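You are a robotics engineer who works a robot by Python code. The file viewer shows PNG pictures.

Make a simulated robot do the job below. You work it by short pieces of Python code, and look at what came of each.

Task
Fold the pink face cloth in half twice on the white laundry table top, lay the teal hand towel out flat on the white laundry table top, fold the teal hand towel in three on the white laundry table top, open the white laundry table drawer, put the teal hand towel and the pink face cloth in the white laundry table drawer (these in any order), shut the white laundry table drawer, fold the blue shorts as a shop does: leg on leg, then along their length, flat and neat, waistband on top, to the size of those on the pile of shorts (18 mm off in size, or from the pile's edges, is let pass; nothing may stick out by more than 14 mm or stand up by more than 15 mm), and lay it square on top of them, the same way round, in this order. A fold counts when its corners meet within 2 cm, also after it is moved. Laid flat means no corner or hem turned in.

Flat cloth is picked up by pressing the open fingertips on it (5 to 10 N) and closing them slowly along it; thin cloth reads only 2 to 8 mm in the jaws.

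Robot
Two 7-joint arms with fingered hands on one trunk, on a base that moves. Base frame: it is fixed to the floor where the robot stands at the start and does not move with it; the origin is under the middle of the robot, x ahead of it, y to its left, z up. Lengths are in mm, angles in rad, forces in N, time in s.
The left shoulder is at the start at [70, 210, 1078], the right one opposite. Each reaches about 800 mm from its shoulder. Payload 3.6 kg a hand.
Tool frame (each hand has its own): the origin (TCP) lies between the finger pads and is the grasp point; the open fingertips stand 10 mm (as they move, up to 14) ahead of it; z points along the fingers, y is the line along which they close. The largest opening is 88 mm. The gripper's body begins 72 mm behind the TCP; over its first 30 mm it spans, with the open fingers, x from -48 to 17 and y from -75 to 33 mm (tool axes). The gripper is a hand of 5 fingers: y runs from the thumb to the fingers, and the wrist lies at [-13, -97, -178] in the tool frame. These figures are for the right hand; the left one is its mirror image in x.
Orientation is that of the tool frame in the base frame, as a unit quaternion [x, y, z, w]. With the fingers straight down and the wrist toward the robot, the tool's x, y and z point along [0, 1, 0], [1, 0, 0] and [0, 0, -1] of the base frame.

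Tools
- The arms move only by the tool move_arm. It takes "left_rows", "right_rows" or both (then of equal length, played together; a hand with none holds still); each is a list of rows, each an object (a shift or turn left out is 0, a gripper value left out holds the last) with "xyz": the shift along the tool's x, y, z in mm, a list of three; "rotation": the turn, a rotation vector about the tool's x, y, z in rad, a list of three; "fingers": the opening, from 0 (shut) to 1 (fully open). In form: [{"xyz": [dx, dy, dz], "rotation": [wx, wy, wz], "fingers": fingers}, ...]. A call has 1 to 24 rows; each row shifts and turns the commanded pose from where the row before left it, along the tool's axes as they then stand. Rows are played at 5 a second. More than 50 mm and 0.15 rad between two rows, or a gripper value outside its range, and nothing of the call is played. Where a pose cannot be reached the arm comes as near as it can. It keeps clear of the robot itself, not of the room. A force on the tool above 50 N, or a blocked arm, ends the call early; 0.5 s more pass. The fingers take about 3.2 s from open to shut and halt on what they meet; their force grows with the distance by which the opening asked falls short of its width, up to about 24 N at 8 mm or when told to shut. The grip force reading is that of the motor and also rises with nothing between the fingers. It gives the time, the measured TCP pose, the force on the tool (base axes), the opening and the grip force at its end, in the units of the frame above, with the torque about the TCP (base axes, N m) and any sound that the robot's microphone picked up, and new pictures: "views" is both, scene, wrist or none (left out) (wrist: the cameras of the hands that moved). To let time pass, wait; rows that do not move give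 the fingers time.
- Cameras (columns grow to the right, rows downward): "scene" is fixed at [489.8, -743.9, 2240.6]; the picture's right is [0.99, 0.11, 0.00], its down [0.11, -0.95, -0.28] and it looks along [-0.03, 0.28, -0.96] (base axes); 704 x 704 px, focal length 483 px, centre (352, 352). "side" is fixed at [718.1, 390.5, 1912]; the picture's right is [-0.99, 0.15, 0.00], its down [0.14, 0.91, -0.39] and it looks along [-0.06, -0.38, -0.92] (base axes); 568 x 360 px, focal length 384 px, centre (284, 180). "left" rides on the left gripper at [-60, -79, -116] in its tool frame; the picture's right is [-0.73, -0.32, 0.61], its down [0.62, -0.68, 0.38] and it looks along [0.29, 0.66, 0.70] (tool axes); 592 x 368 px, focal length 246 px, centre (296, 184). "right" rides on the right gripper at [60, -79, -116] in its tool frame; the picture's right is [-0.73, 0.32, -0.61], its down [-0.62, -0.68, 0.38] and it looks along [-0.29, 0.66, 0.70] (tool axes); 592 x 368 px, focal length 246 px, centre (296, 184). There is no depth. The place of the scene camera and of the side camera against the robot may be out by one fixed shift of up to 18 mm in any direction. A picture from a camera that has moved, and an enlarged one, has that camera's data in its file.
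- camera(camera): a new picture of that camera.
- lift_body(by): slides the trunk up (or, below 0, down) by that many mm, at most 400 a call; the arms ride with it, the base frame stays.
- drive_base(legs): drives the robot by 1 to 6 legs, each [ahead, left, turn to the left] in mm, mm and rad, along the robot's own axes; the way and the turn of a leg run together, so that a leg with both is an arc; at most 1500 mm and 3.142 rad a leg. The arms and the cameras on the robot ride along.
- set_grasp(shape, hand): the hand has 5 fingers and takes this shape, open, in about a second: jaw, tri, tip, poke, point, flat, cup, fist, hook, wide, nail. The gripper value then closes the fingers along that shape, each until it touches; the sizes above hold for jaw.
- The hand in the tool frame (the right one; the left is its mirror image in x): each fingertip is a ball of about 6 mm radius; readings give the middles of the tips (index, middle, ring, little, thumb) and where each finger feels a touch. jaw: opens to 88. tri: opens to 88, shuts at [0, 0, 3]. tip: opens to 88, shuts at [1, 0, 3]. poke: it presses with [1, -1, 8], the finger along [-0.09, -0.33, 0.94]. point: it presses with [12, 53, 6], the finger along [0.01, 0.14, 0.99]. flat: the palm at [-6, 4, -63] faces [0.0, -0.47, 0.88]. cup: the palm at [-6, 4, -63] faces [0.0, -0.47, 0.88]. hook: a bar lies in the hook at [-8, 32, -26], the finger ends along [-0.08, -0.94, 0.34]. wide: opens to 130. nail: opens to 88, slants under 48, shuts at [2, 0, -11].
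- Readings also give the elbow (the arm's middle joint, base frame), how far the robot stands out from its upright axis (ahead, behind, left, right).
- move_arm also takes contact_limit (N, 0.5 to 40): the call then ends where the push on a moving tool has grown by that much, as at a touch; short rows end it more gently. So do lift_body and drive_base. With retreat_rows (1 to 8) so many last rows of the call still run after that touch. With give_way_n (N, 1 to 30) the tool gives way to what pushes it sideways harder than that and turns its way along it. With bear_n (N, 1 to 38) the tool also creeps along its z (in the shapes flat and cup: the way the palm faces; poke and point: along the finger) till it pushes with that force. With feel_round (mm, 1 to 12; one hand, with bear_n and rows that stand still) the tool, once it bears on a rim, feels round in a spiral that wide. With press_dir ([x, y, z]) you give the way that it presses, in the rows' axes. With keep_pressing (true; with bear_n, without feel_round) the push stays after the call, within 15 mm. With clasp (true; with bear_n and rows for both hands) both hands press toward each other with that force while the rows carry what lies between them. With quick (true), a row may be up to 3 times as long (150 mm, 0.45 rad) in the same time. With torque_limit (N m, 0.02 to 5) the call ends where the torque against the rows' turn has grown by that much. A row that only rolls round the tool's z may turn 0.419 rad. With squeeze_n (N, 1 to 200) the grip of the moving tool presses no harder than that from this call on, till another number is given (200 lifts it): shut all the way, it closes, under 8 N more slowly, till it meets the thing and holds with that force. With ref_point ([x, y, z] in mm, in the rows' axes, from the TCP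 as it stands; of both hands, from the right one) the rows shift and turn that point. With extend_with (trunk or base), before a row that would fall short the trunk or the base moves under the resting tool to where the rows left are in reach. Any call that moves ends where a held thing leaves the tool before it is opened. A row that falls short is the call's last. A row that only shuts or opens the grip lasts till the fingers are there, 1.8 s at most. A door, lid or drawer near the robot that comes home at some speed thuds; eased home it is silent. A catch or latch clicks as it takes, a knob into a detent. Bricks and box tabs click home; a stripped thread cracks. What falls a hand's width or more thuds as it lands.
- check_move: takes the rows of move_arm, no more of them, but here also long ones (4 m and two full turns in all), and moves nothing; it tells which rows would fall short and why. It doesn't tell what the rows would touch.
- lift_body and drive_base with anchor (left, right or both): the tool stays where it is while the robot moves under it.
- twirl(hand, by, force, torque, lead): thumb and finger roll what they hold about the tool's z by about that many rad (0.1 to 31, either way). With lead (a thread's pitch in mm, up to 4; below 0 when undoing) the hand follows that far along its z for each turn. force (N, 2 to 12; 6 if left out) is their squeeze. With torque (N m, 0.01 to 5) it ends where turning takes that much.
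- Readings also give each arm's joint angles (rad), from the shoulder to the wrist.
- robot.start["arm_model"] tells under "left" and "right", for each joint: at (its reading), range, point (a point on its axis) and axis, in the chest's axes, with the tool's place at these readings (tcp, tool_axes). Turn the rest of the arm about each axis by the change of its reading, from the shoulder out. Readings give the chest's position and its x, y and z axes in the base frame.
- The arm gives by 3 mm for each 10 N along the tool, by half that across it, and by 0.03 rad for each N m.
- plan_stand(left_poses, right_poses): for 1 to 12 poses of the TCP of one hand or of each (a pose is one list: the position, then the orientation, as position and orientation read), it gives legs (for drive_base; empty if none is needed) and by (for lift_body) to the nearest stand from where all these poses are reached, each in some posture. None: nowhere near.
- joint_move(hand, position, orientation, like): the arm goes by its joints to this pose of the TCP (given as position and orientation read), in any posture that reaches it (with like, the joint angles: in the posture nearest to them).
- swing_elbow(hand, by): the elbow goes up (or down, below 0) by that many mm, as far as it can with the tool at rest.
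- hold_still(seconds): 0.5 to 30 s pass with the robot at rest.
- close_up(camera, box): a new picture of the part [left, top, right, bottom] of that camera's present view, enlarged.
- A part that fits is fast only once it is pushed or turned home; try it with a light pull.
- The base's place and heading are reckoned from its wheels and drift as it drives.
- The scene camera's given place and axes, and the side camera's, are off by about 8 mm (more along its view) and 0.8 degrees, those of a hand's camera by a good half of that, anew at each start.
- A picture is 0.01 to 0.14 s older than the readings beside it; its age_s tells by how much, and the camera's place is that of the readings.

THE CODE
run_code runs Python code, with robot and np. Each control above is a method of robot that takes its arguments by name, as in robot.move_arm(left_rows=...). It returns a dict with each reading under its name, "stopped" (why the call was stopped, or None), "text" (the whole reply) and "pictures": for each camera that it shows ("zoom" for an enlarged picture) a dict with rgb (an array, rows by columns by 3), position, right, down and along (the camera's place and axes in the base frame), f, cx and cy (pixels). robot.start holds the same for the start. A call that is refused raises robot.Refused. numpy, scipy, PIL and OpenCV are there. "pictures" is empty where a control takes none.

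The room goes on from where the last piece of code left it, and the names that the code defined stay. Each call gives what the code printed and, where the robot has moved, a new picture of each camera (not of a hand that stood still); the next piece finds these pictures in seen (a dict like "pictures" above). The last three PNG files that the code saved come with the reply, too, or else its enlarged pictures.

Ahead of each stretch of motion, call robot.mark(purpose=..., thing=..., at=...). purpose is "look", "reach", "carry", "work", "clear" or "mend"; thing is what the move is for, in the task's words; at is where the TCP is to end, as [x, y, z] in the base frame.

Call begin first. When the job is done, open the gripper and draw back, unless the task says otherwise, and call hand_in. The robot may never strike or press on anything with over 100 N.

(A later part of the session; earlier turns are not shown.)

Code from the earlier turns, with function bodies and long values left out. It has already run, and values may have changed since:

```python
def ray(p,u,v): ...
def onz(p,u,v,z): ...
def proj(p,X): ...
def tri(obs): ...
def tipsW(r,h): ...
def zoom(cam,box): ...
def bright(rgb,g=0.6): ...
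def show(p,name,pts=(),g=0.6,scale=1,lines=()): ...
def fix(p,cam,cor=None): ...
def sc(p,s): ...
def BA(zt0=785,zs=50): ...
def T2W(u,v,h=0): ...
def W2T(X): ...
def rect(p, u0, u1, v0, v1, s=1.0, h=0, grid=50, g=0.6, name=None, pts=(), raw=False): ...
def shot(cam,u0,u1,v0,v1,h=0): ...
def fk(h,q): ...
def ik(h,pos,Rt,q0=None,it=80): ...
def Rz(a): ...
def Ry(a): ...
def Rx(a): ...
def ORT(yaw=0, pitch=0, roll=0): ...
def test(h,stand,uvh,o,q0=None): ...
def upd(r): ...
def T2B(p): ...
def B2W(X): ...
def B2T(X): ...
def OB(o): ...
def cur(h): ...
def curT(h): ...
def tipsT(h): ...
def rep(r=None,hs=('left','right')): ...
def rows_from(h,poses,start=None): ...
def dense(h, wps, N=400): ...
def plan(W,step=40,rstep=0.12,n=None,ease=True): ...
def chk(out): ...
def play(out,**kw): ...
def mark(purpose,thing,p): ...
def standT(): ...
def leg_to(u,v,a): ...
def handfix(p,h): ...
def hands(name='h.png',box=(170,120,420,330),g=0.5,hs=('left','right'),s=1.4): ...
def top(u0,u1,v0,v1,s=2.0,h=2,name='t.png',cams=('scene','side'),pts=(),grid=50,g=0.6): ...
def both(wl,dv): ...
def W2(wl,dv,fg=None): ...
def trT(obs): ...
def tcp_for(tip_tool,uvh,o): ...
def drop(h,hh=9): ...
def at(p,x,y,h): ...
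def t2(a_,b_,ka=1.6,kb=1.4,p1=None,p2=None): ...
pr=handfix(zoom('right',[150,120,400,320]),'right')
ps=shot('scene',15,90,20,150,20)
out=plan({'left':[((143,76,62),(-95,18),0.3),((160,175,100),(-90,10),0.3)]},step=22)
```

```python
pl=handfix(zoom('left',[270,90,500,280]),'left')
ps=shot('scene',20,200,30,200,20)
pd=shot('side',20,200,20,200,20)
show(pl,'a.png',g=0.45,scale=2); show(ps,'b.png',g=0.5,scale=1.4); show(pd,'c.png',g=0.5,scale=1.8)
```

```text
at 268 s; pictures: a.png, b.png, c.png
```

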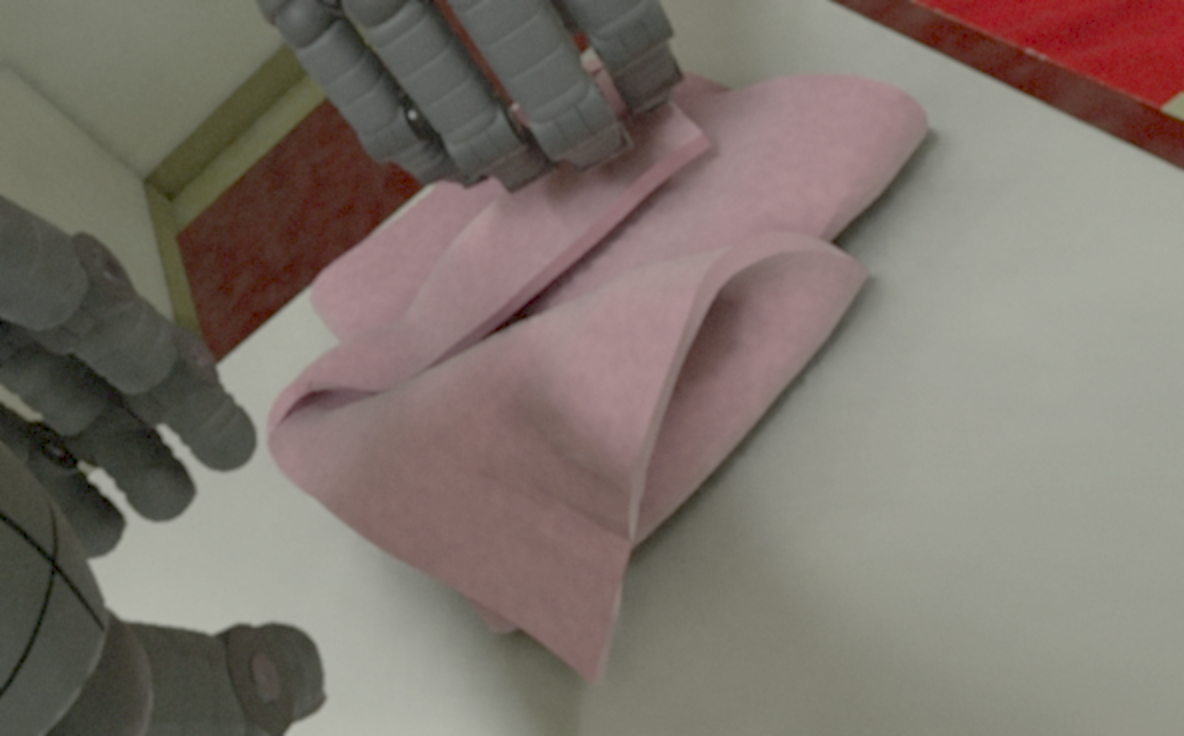

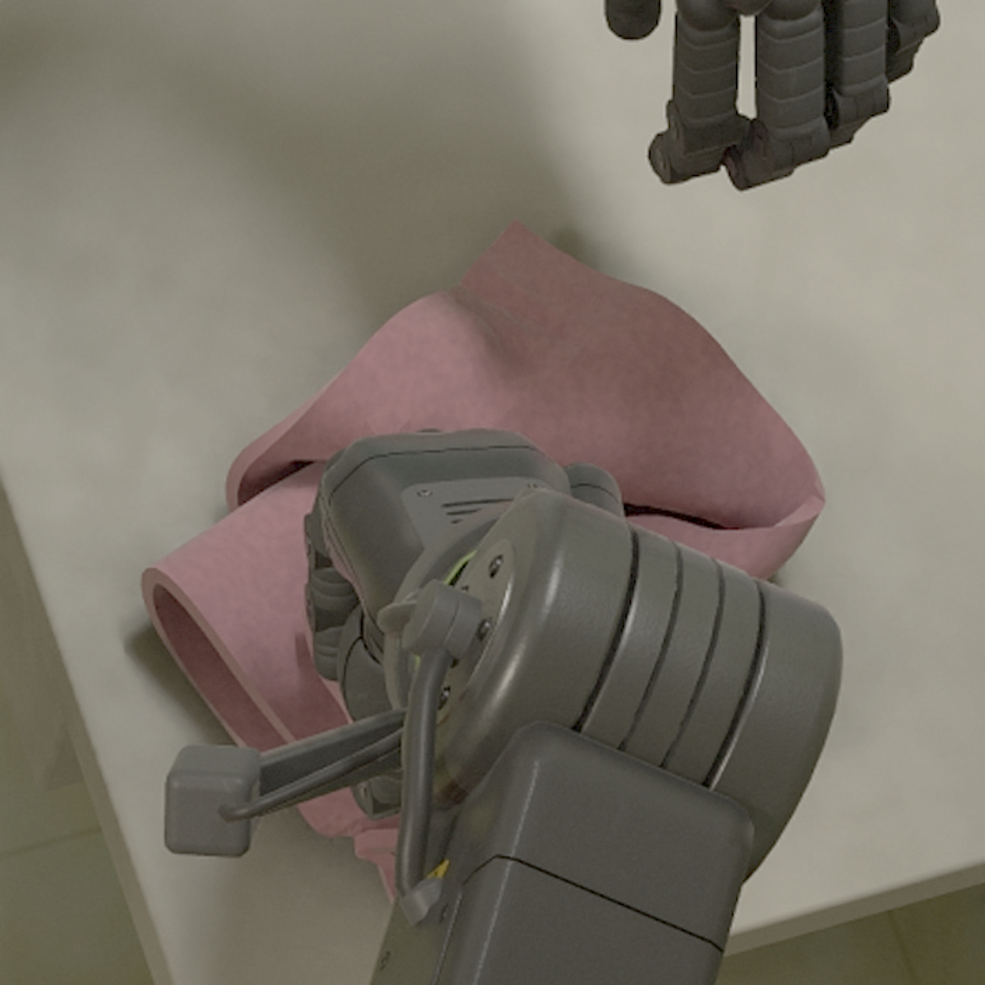

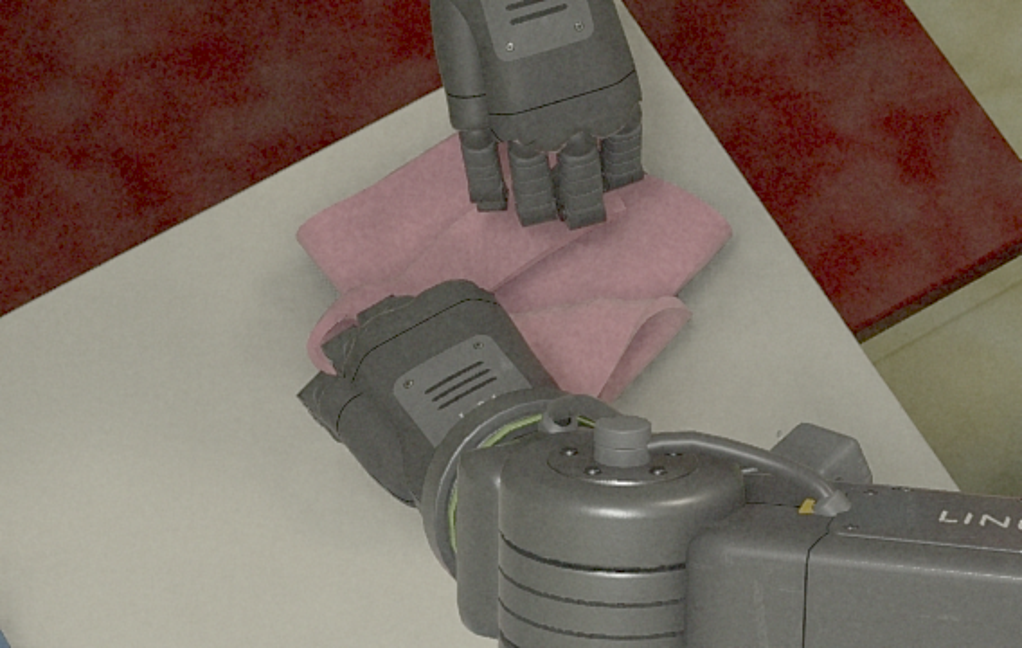

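```python
pr=handfix(zoom('right',[190,120,370,310]),'right')
show(pr,'a.png',g=0.45,scale=2)
for nm,x,y in [('TL',706,140),('edge1',600,225),('edge2',520,295),('ridge0',790,238),('BL',598,683)]:
    print(nm,[at(pl,x/2,y/2,hh) for hh in (15,22,30)])
print('TL',trT([(pl,706/2,140/2),(pd,622/1.8,203/1.8)]))
print('BL',trT([(pl,598/2,683/2),(ps,516/1.4,222/1.4)]))
print('kinkB',trT([(pl,632/2,540/2),(ps,458/1.4,288/1.4)]))
print('FL',trT([(pl,300/2,395/2),(ps,815/1.4,495/1.4),(pd,318/1.8,340/1.8)]))
print('FR',trT([(pl,312/2,295/2),(pd,302/1.8,228/1.8)]))
print('mid',trT([(pl,865/2,275/2),(ps,232/1.4,505/1.4),(pd,688/1.8,315/1.8)]))
```

```text
TL [array([53.9, 81.3, 15. ]), array([55.7, 88.7, 22. ]), array([57.7, 97.1, 30. ])]
edge1 [array([84.4, 81.8, 15. ]), array([84.9, 89.1, 22. ]), array([85.6, 97.5, 30. ])]
edge2 [array([109.9,  83.9,  15. ]), array([109.4,  91.1,  22. ]), array([108.9,  99.4,  30. ])]
ridge0 [array([ 59.2, 120.3,  15. ]), array([ 60.8, 126.1,  22. ]), array([ 62.5, 132.7,  30. ])]
BL [array([141.1, 179.2,  15. ]), array([139.3, 182.6,  22. ]), array([137.4, 186.6,  30. ])]
TL (array([55.6, 93.7, 27.1]), [1.4, 1.4])
BL (array([139.5, 180.7,  17.5]), [1.0, 1.0])
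kinkB (array([118.2, 165.4,  25.7]), [1.4, 1.4])
FL (array([173.8,  87.2,  36.8]), [6.5, 3.6, 3.3])
FR (array([157.8,  39.7,  24.8]), [0.7, 0.7])
mid (array([ 52.6, 134.3,   6.2]), [2.3, 0.9, 1.8])
at 268 s; pictures: a.png
```

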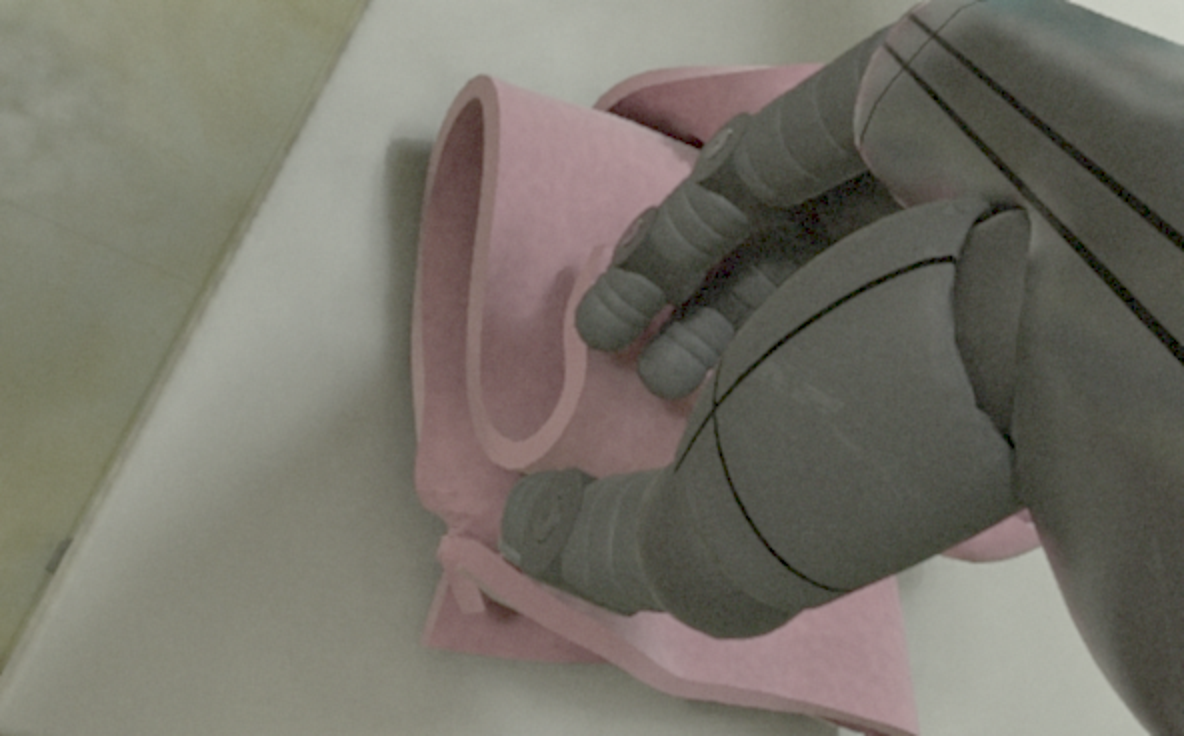

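```python
mark('mend','pink face cloth',(66,87,22))
out=plan({'right':[((65,85,42),(86,-4),0.27),((66,87,30),(88,-2),0.27),((66,87,22.5),(88,-2),0.27)]},step=8)
c_=chk(out)
r=play(out)
rep(hs=('right',)); print(tipsT('right'))
hands('h.png',box=(170,100,500,320),s=1.3)
```

```text
8 rows: every row is in reach
right fingertips at the last pose, as now bent (base frame): [[685.0, -193.0, 799.0], [698.0, -188.0, 799.0], [711.0, -183.0, 802.0], [722.0, -175.0, 812.0], [702.0, -224.0, 800.0]]
right T [65.4 87.3 23.4] o [88.1 -2.1  0.4] F [-0.1, -0.3, 2.0] w 23.7 g 0.1 q [ 1.34  0.7  -1.53  1.6  -1.32  1.    2.34]
t 270.5 chest z 1078.5
[[ 60.945 105.877  19.142]
 [ 75.199 104.211  19.288]
 [ 89.334 104.365  22.47 ]
 [101.167 106.227  31.812]
 [ 63.913  68.31   21.214]]
at 271 s; pictures: scene, right, side, h.png
```

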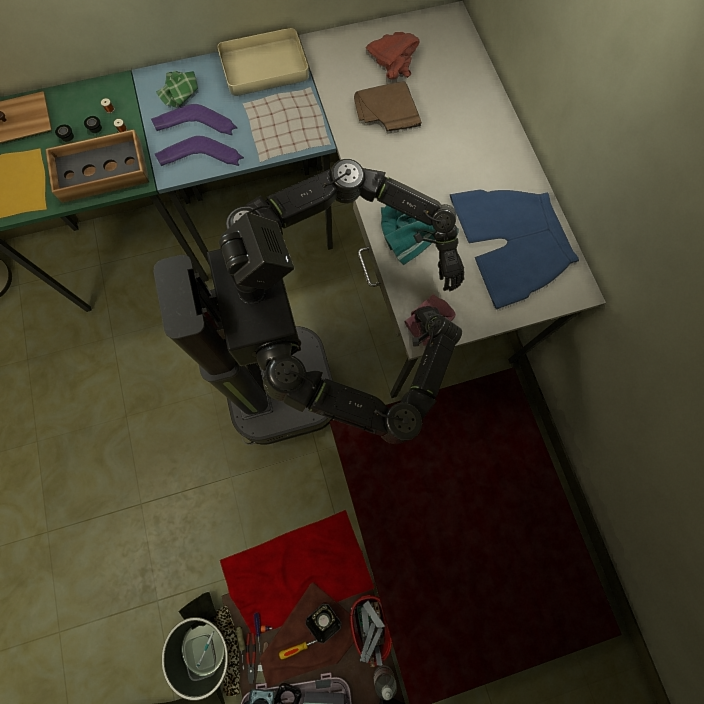

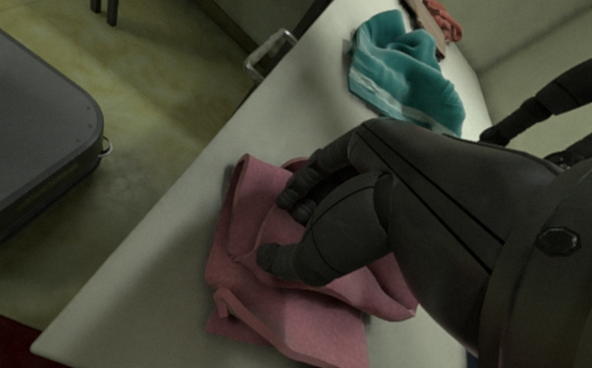

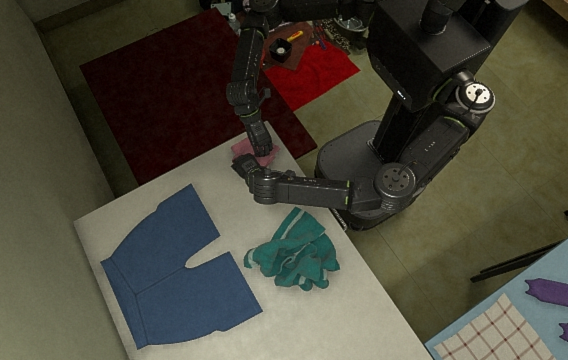

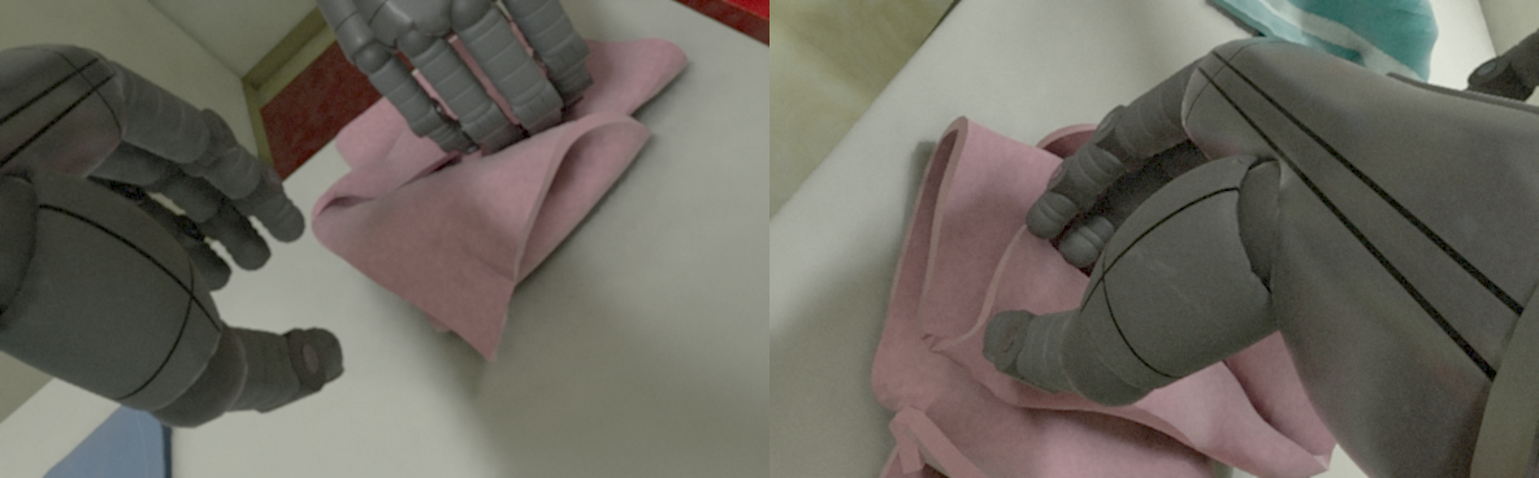

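```python
Rr=[{'xyz':[0,-2.3,0],'rotation':[0,0,0],'fingers':fo} for fo in (0.21,0.16,0.10,0.05,0.0)]+[{'fingers':0.0}]*3
r=upd(robot.move_arm(right_rows=Rr,squeeze_n=5))
rep(hs=('right',)); print(tipsT('right'))
hands('h1.png',box=(170,100,500,320),s=1.3)
p_,o_=curT('right')
r=play(plan({'right':[((p_[0],p_[1]-2,42),(88,-2),0)]},step=7))
rep(hs=('right',)); print(tipsT('right'))
hands('h2.png',box=(170,80,500,340),s=1.3)
```

```text
right T [65.6 76.1 23.2] o [88.1 -2.1  0.4] F [-0.7, -0.2, 1.6] w 12.9 g 5.0 q [ 1.34  0.73 -1.52  1.6  -1.31  1.02  2.32]
t 272.8 chest z 1078.5
[[ 60.926  87.78   20.303]
 [ 74.936  87.733  20.691]
 [ 89.316  83.349  23.239]
 [102.057  85.477  32.463]
 [ 65.502  68.479  22.284]]
right T [65.2 73.7 41.9] o [88.1 -2.2  0.1] F [-0.1, -0.2, 0.3] w 8.4 g 4.9 q [ 1.37  0.74 -1.51  1.62 -1.3   1.04  2.34]
t 274.3 chest z 1078.5
[[ 60.516  83.802  38.219]
 [ 75.287  82.655  39.33 ]
 [ 88.037  77.887  40.886]
 [100.931  80.183  51.777]
 [ 65.689  67.726  41.227]]
at 274 s; pictures: scene, right, side, h1.png, h2.png
```

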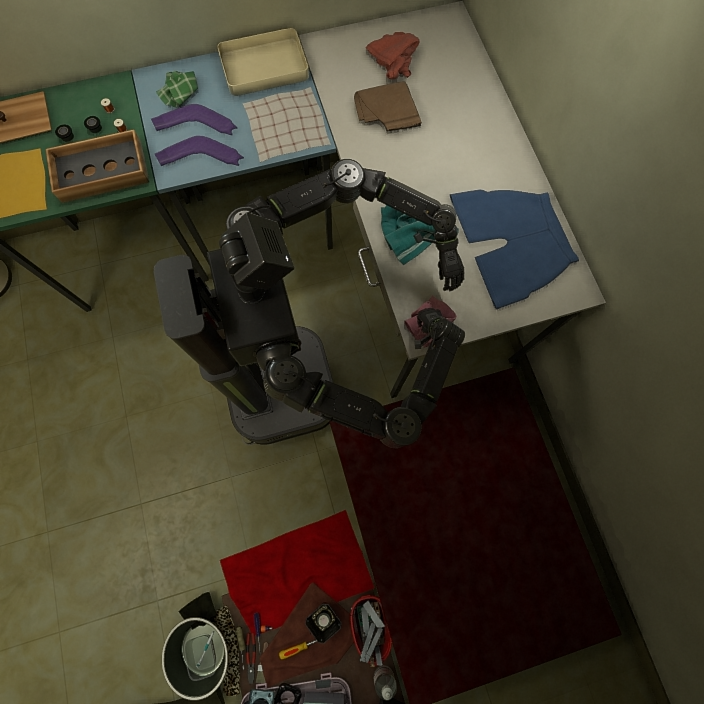

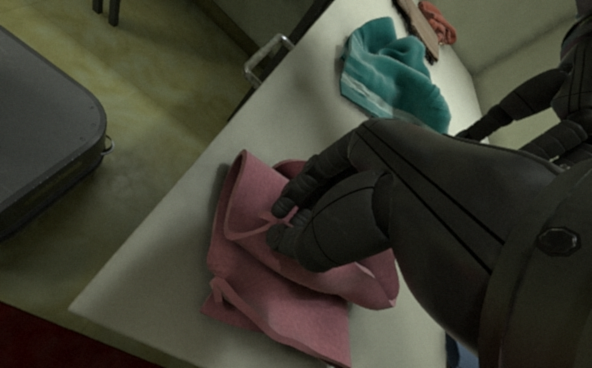

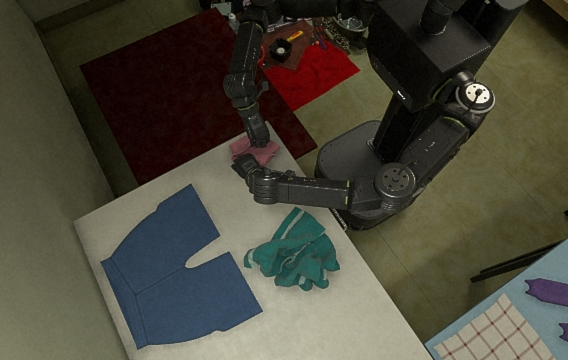

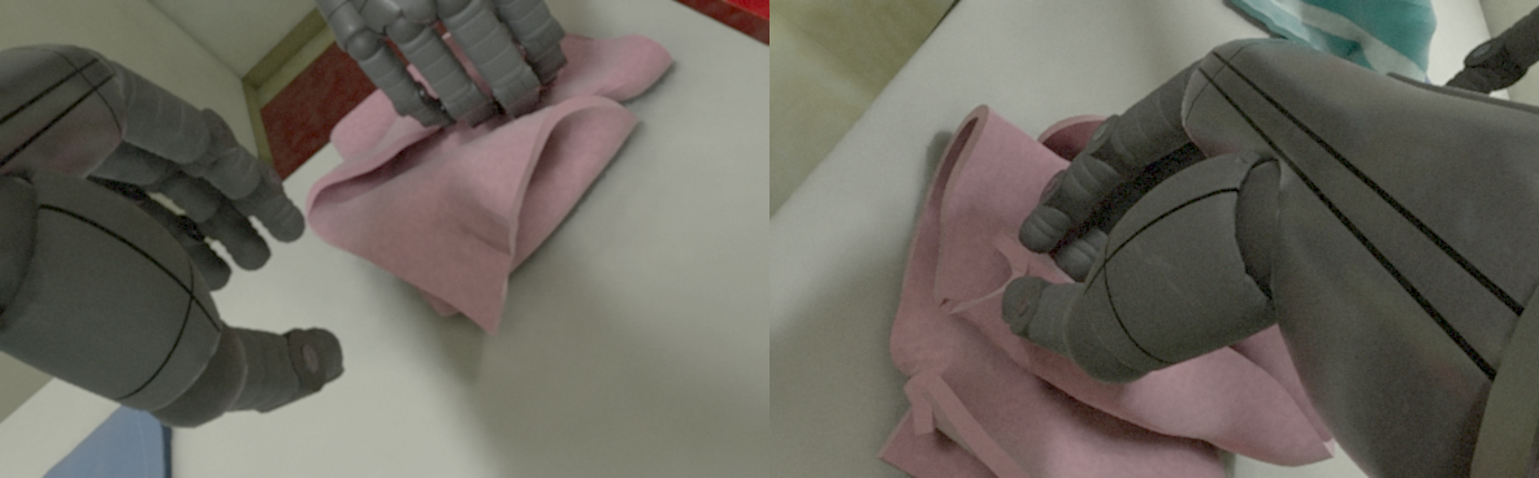

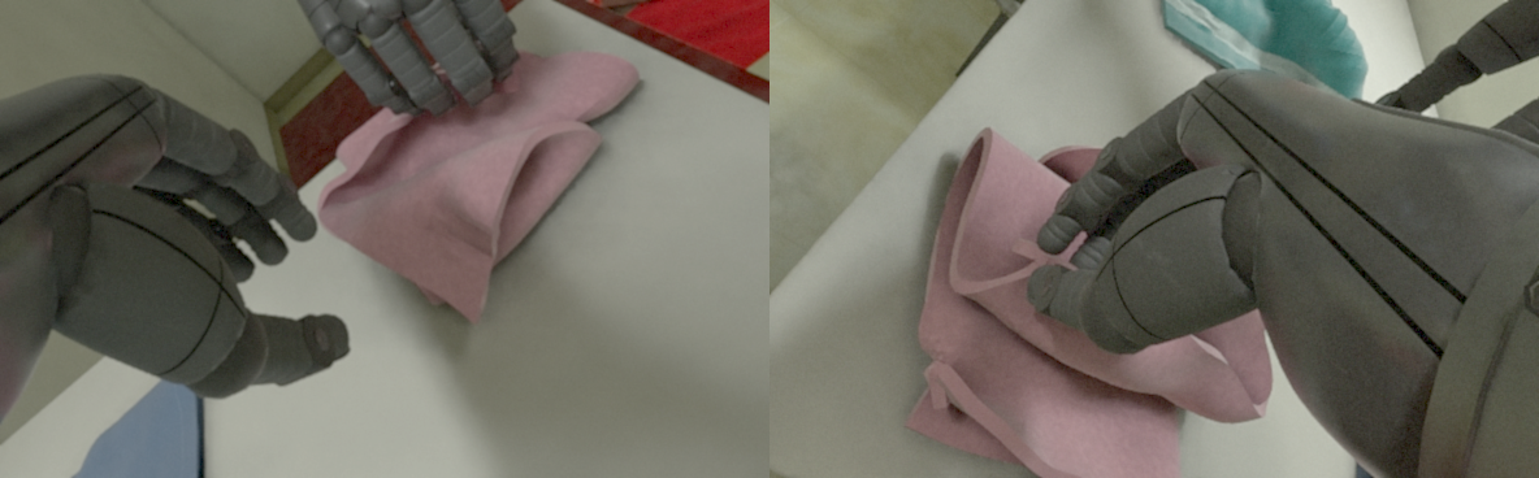

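```python
mark('mend','pink face cloth',(62,52,58))
r=play(plan({'right':[((62,70,62),(89,-8),0),((61,54,60),(90,-14),0)]},step=8))
rep(hs=('right',)); print(tipsT('right'))
pr=handfix(zoom('right',[170,130,420,340]),'right')
pl=handfix(zoom('left',[270,70,500,280]),'left')
show(pr,'a.png',g=0.45,scale=2);show(pl,'b.png',g=0.45,scale=2)
top(0,230,-30,230,3.2,10,'t.png')
```

```text
right T [60.8 53.5 60. ] o [ 89.7 -13.8  -0.3] F [-0.7, -0.7, -0.3] w 7.2 g 4.9 q [ 1.48  0.72 -1.57  1.66 -1.39  1.19  2.44]
t 276.2 chest z 1078.5
[[55.897 62.529 54.366]
 [69.984 60.486 55.546]
 [83.562 58.075 58.153]
 [97.02  61.472 68.5  ]
 [59.315 46.75  59.79 ]]
at 276 s; pictures: scene, right, side, a.png, b.png, t.png
```

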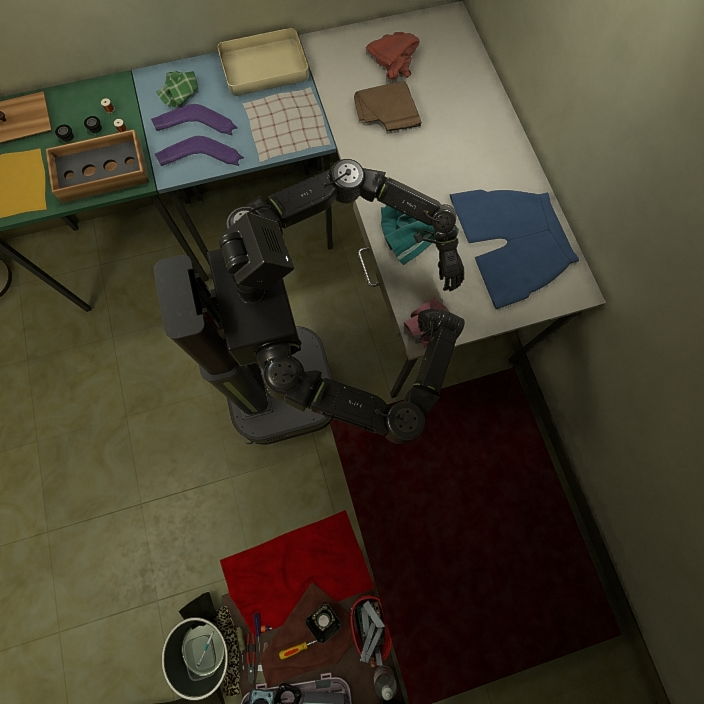

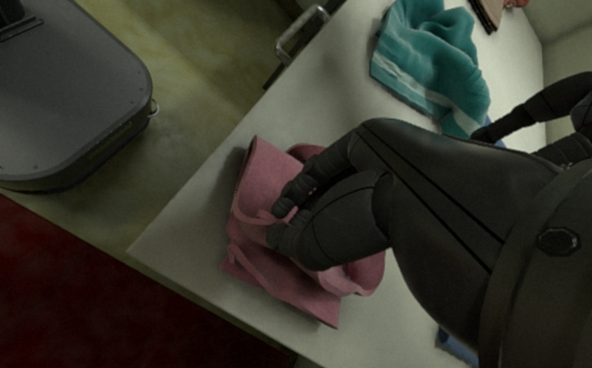

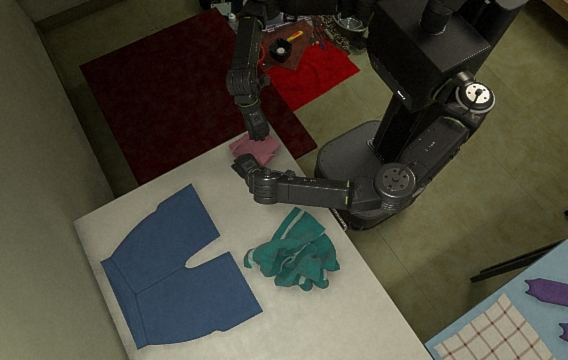

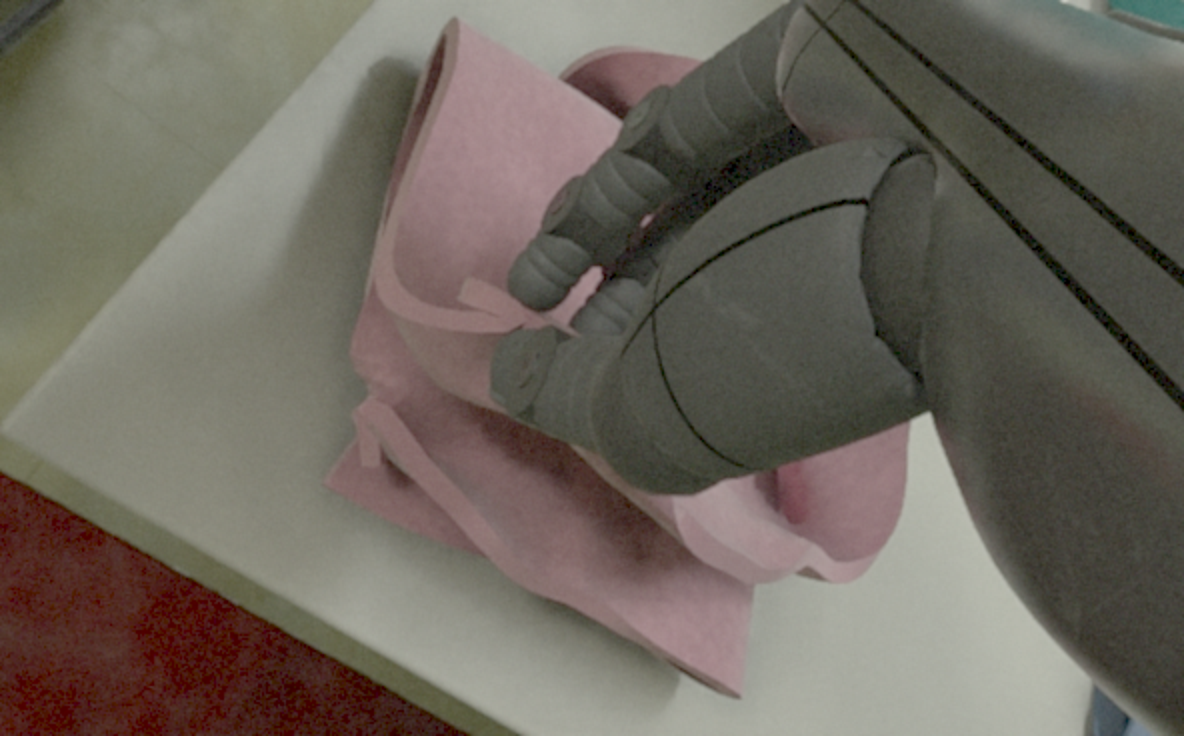

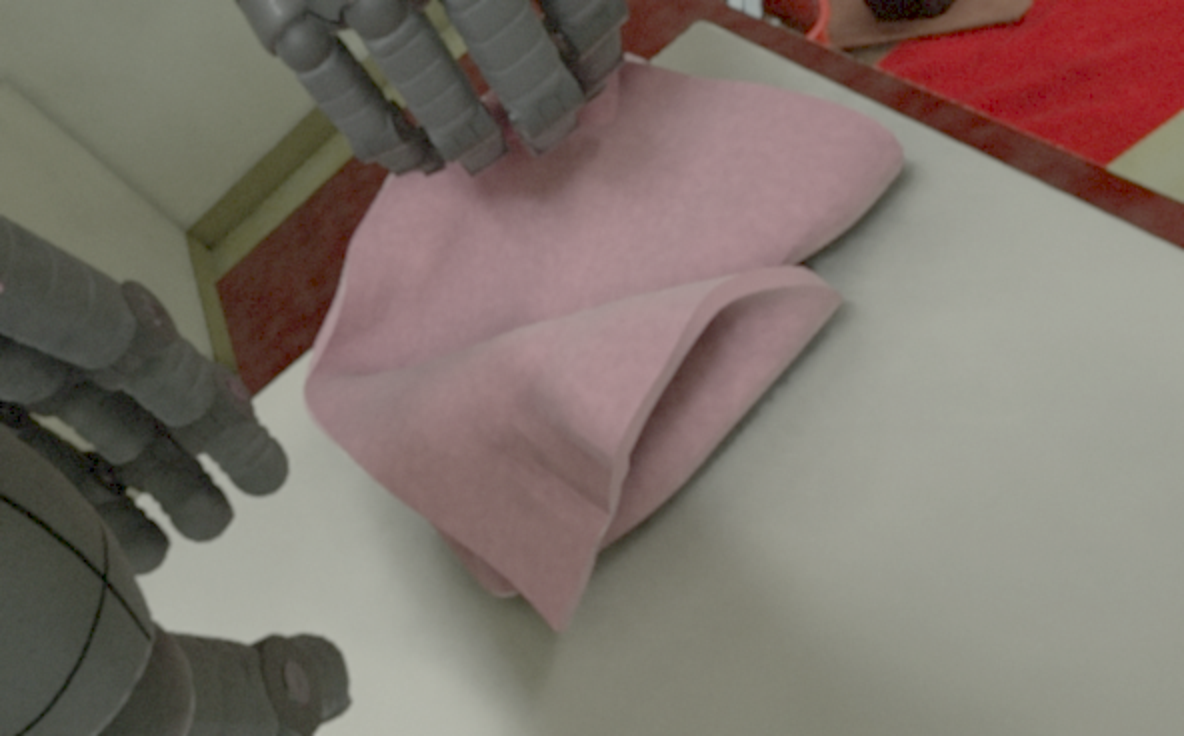

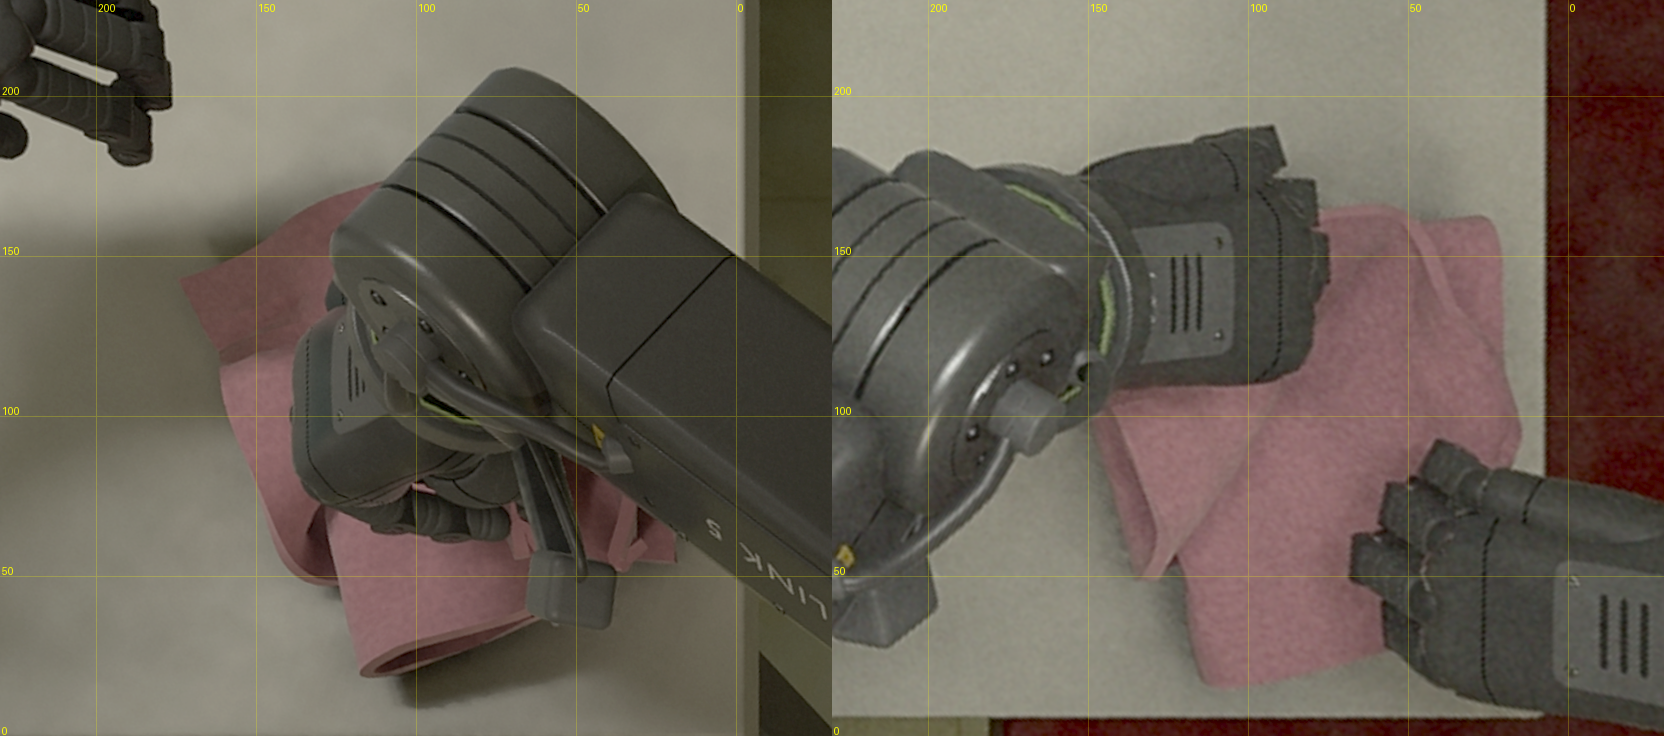

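```python
ps=shot('scene',10,80,15,130,30)
show(ps,'a.png',g=0.5,scale=1.5)
pd=shot('side',10,180,10,150,20)
show(pd,'b.png',g=0.5,scale=2)
print(W2T(pr['position']),W2T(pl['position']))
```

```text
[  6.414   9.018 188.276] [ 98.445 265.909 190.434]
at 276 s; pictures: a.png, b.png
```

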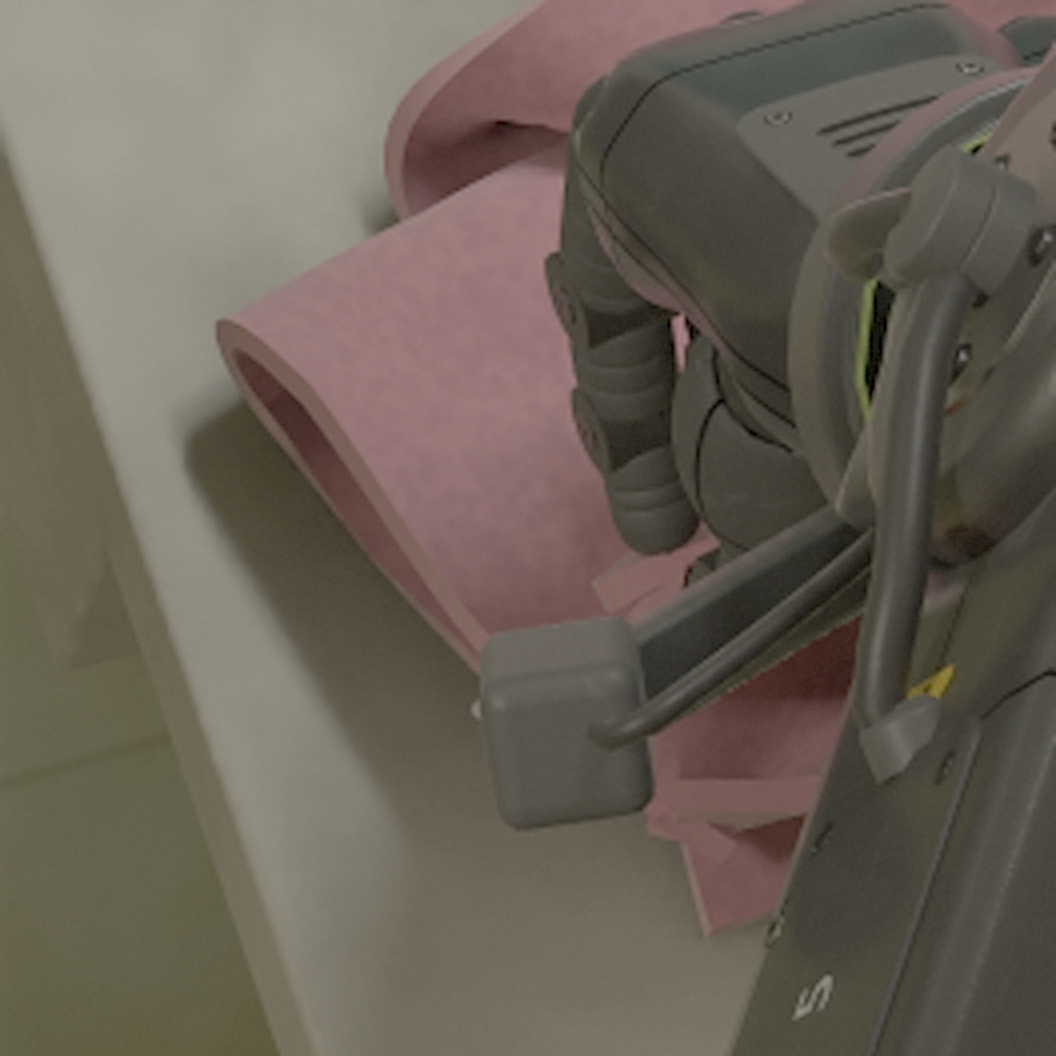

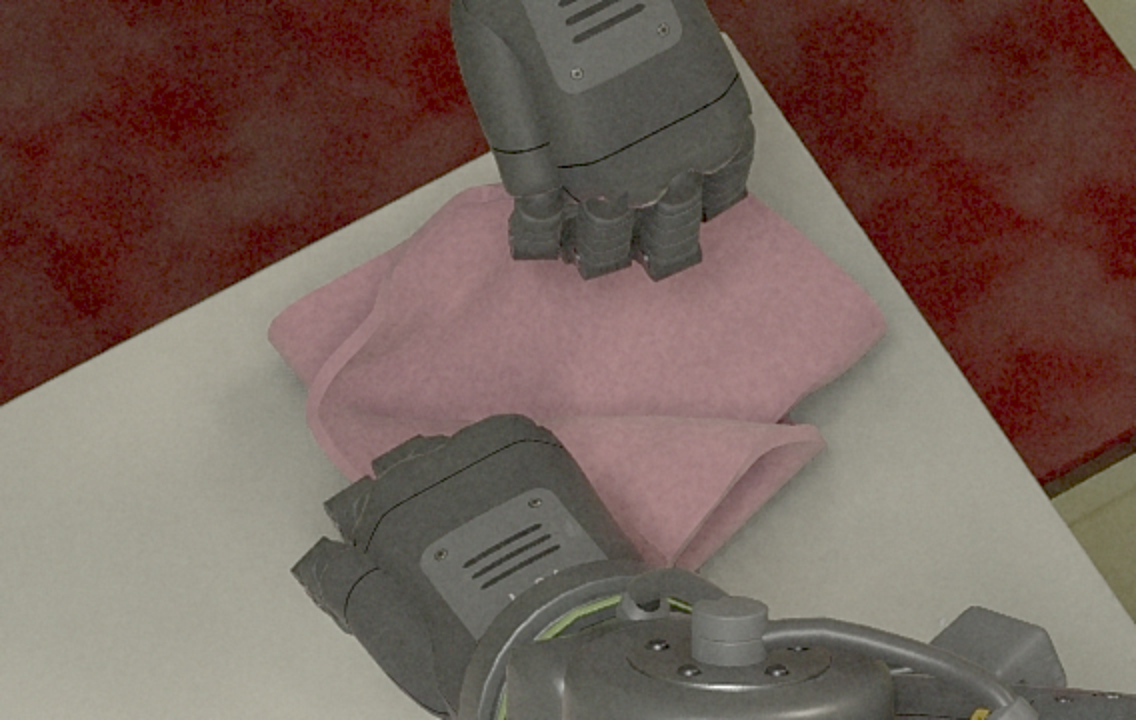

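```python
print('fold',trT([(pr,453/2,22/2),(ps,225/1.5,330/1.5),(pl,900/2,160/2),(pd,885/2,325/2)]))
print('TL',trT([(pr,463/2,290/2),(ps,598/1.5,595/1.5)]))
print('BR',trT([(pr,328/2,484/2),(ps,706/1.5,935/1.5)]),at(pr,328/2,484/2,4))
print('C',trT([(pr,371/2,465/2),(ps,728/1.5,855/1.5)]))
print('apexC',trT([(pr,368/2,402/2),(ps,655/1.5,810/1.5)]))
print('FR',trT([(pr,740/2,694/2),(pd,270/2,330/2)]))
print('FL',trT([(pr,850/2,575/2),(pd,315/2,410/2),(pl,308/2,385/2)]))
print('BL',trT([(pl,560/2,630/2)]+[(pl,560/2,630/2)]) if False else [at(pl,560/2,630/2,hh) for hh in (12,18,24)])
for x,y in [(400,210),(385,290),(430,315),(520,320)]:
    print((x,y),[at(pr,x/2,y/2,hh) for hh in (25,40,55)])
```

```text
fold (array([ 19.2, 114.5,  15.7]), [0.9, 0.8, 3.1, 1.7])
TL (array([50.7, 61.6, 30.1]), [0.4, 0.4])
BR (array([56.4, 20.7,  2.6]), [0.6, 0.6]) [56.6 20.7  4. ]
C (array([58.5, 26.8, 16.3]), [0.1, 0.1])
apexC (array([53.5, 37.6,  7.2]), [0.1, 0.1])
FR (array([162. ,  28.7,  17.6]), [0.2, 0.2])
FL (array([167.2,  63.2,  34. ]), [1.6, 2.6, 2.6])
BL [array([143. , 162.2,  12. ]), array([141.5, 165.7,  18. ]), array([140. , 169.2,  24. ])]
(400, 210) [array([32.6, 68.4, 25. ]), array([30.2, 62.9, 40. ]), array([27.8, 57.5, 55. ])]
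(385, 290) [array([39.3, 53.7, 25. ]), array([36.3, 49.5, 40. ]), array([33.3, 45.4, 55. ])]
(430, 315) [array([49.6, 54.9, 25. ]), array([45.6, 50.7, 40. ]), array([41.6, 46.5, 55. ])]
(520, 320) [array([66.4, 65.3, 25. ]), array([60.9, 60.1, 40. ]), array([55.4, 55. , 55. ])]
at 276 s; pictures: none, as the robot has not moved
```

```python
mark('mend','pink face cloth',(62,42,39))
out=plan({'right':[((61,48,54),(90,8),0),((62,42,39),(92,30),0)]},step=8,rstep=.11)
c_=chk(out)
r=play(out)
hands('h1.png',box=(170,80,500,340),s=1.3)
out=plan({'right':[((62,40,41),(92,30),0.2)]},n=4,ease=False); out['right_rows']+=[{}]
r=play(out)
rep(hs=('right',)); print(tipsT('right'))
hands('h2.png',box=(170,80,500,340),s=1.3)
```

```text
10 rows: every row is in reach
right fingertips at the last pose, as now bent (base frame): [[701.0, -242.0, 821.0], [714.0, -238.0, 821.0], [729.0, -236.0, 822.0], [742.0, -234.0, 831.0], [711.0, -254.0, 814.0]]
right T [61.5 40.1 40.5] o [91.9 29.9  0. ] F [-0.4, 0.2, -0.4] w 16.5 g 0.1 q [ 1.02  0.87 -1.21  1.44 -0.73  1.09  1.65]
t 280.3 chest z 1078.5
[[55.641 54.245 43.44 ]
 [71.196 55.887 45.477]
 [83.471 53.785 47.616]
 [96.854 51.438 57.668]
 [61.804 27.721 31.314]]
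at 280 s; pictures: scene, right, side, h1.png, h2.png
```

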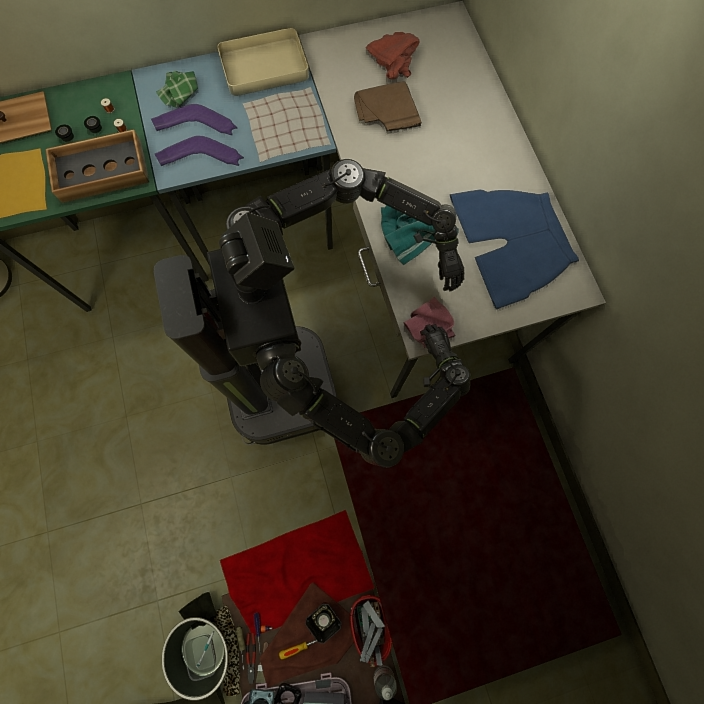

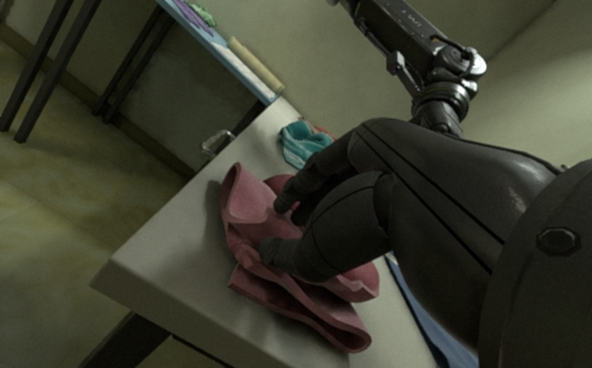

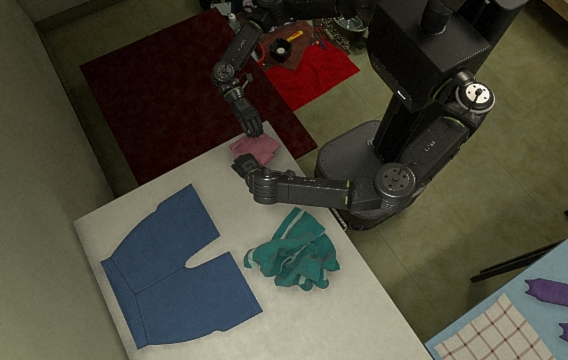

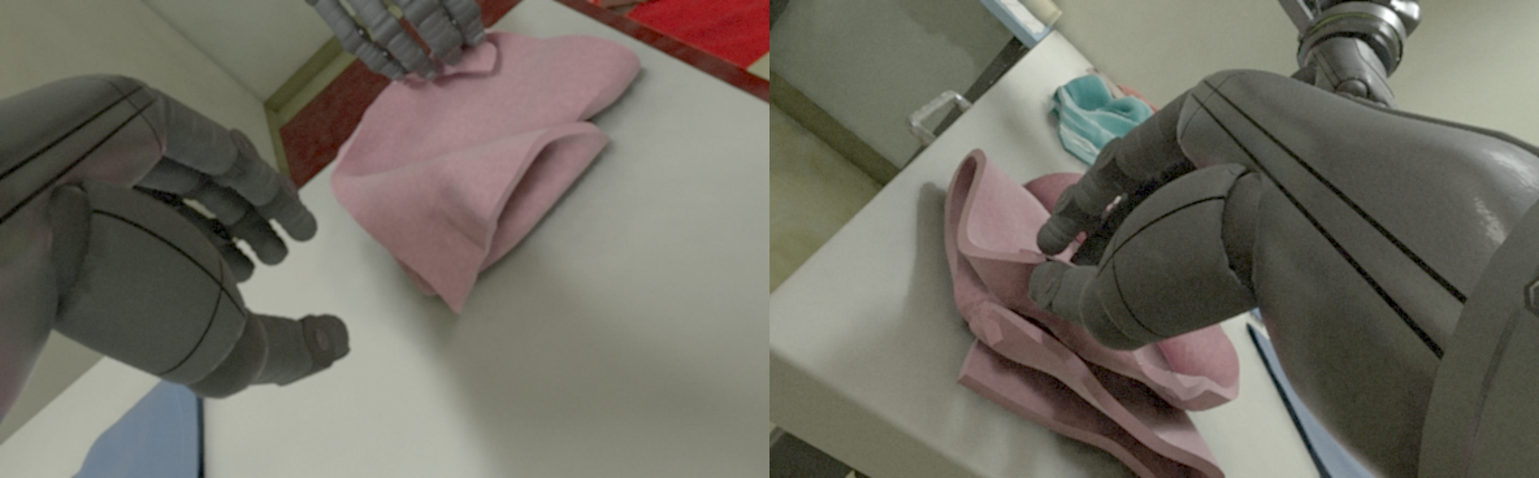

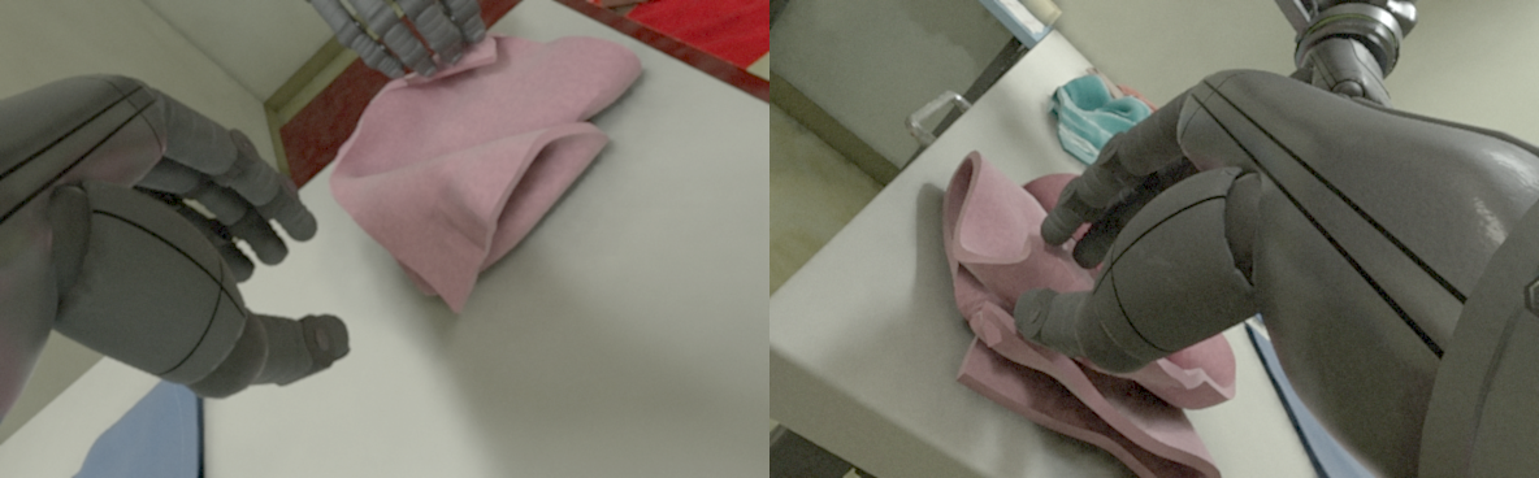

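```python
pr=handfix(zoom('right',[190,150,370,320]),'right')
pl=handfix(zoom('left',[300,70,460,170]),'left')
ps=shot('scene',10,100,10,130,30)
show(pr,'a.png',g=0.45,scale=2);show(pl,'b.png',g=0.45,scale=2);show(ps,'c.png',g=0.5,scale=1.5)
```

```text
at 280 s; pictures: a.png, b.png, c.png
```

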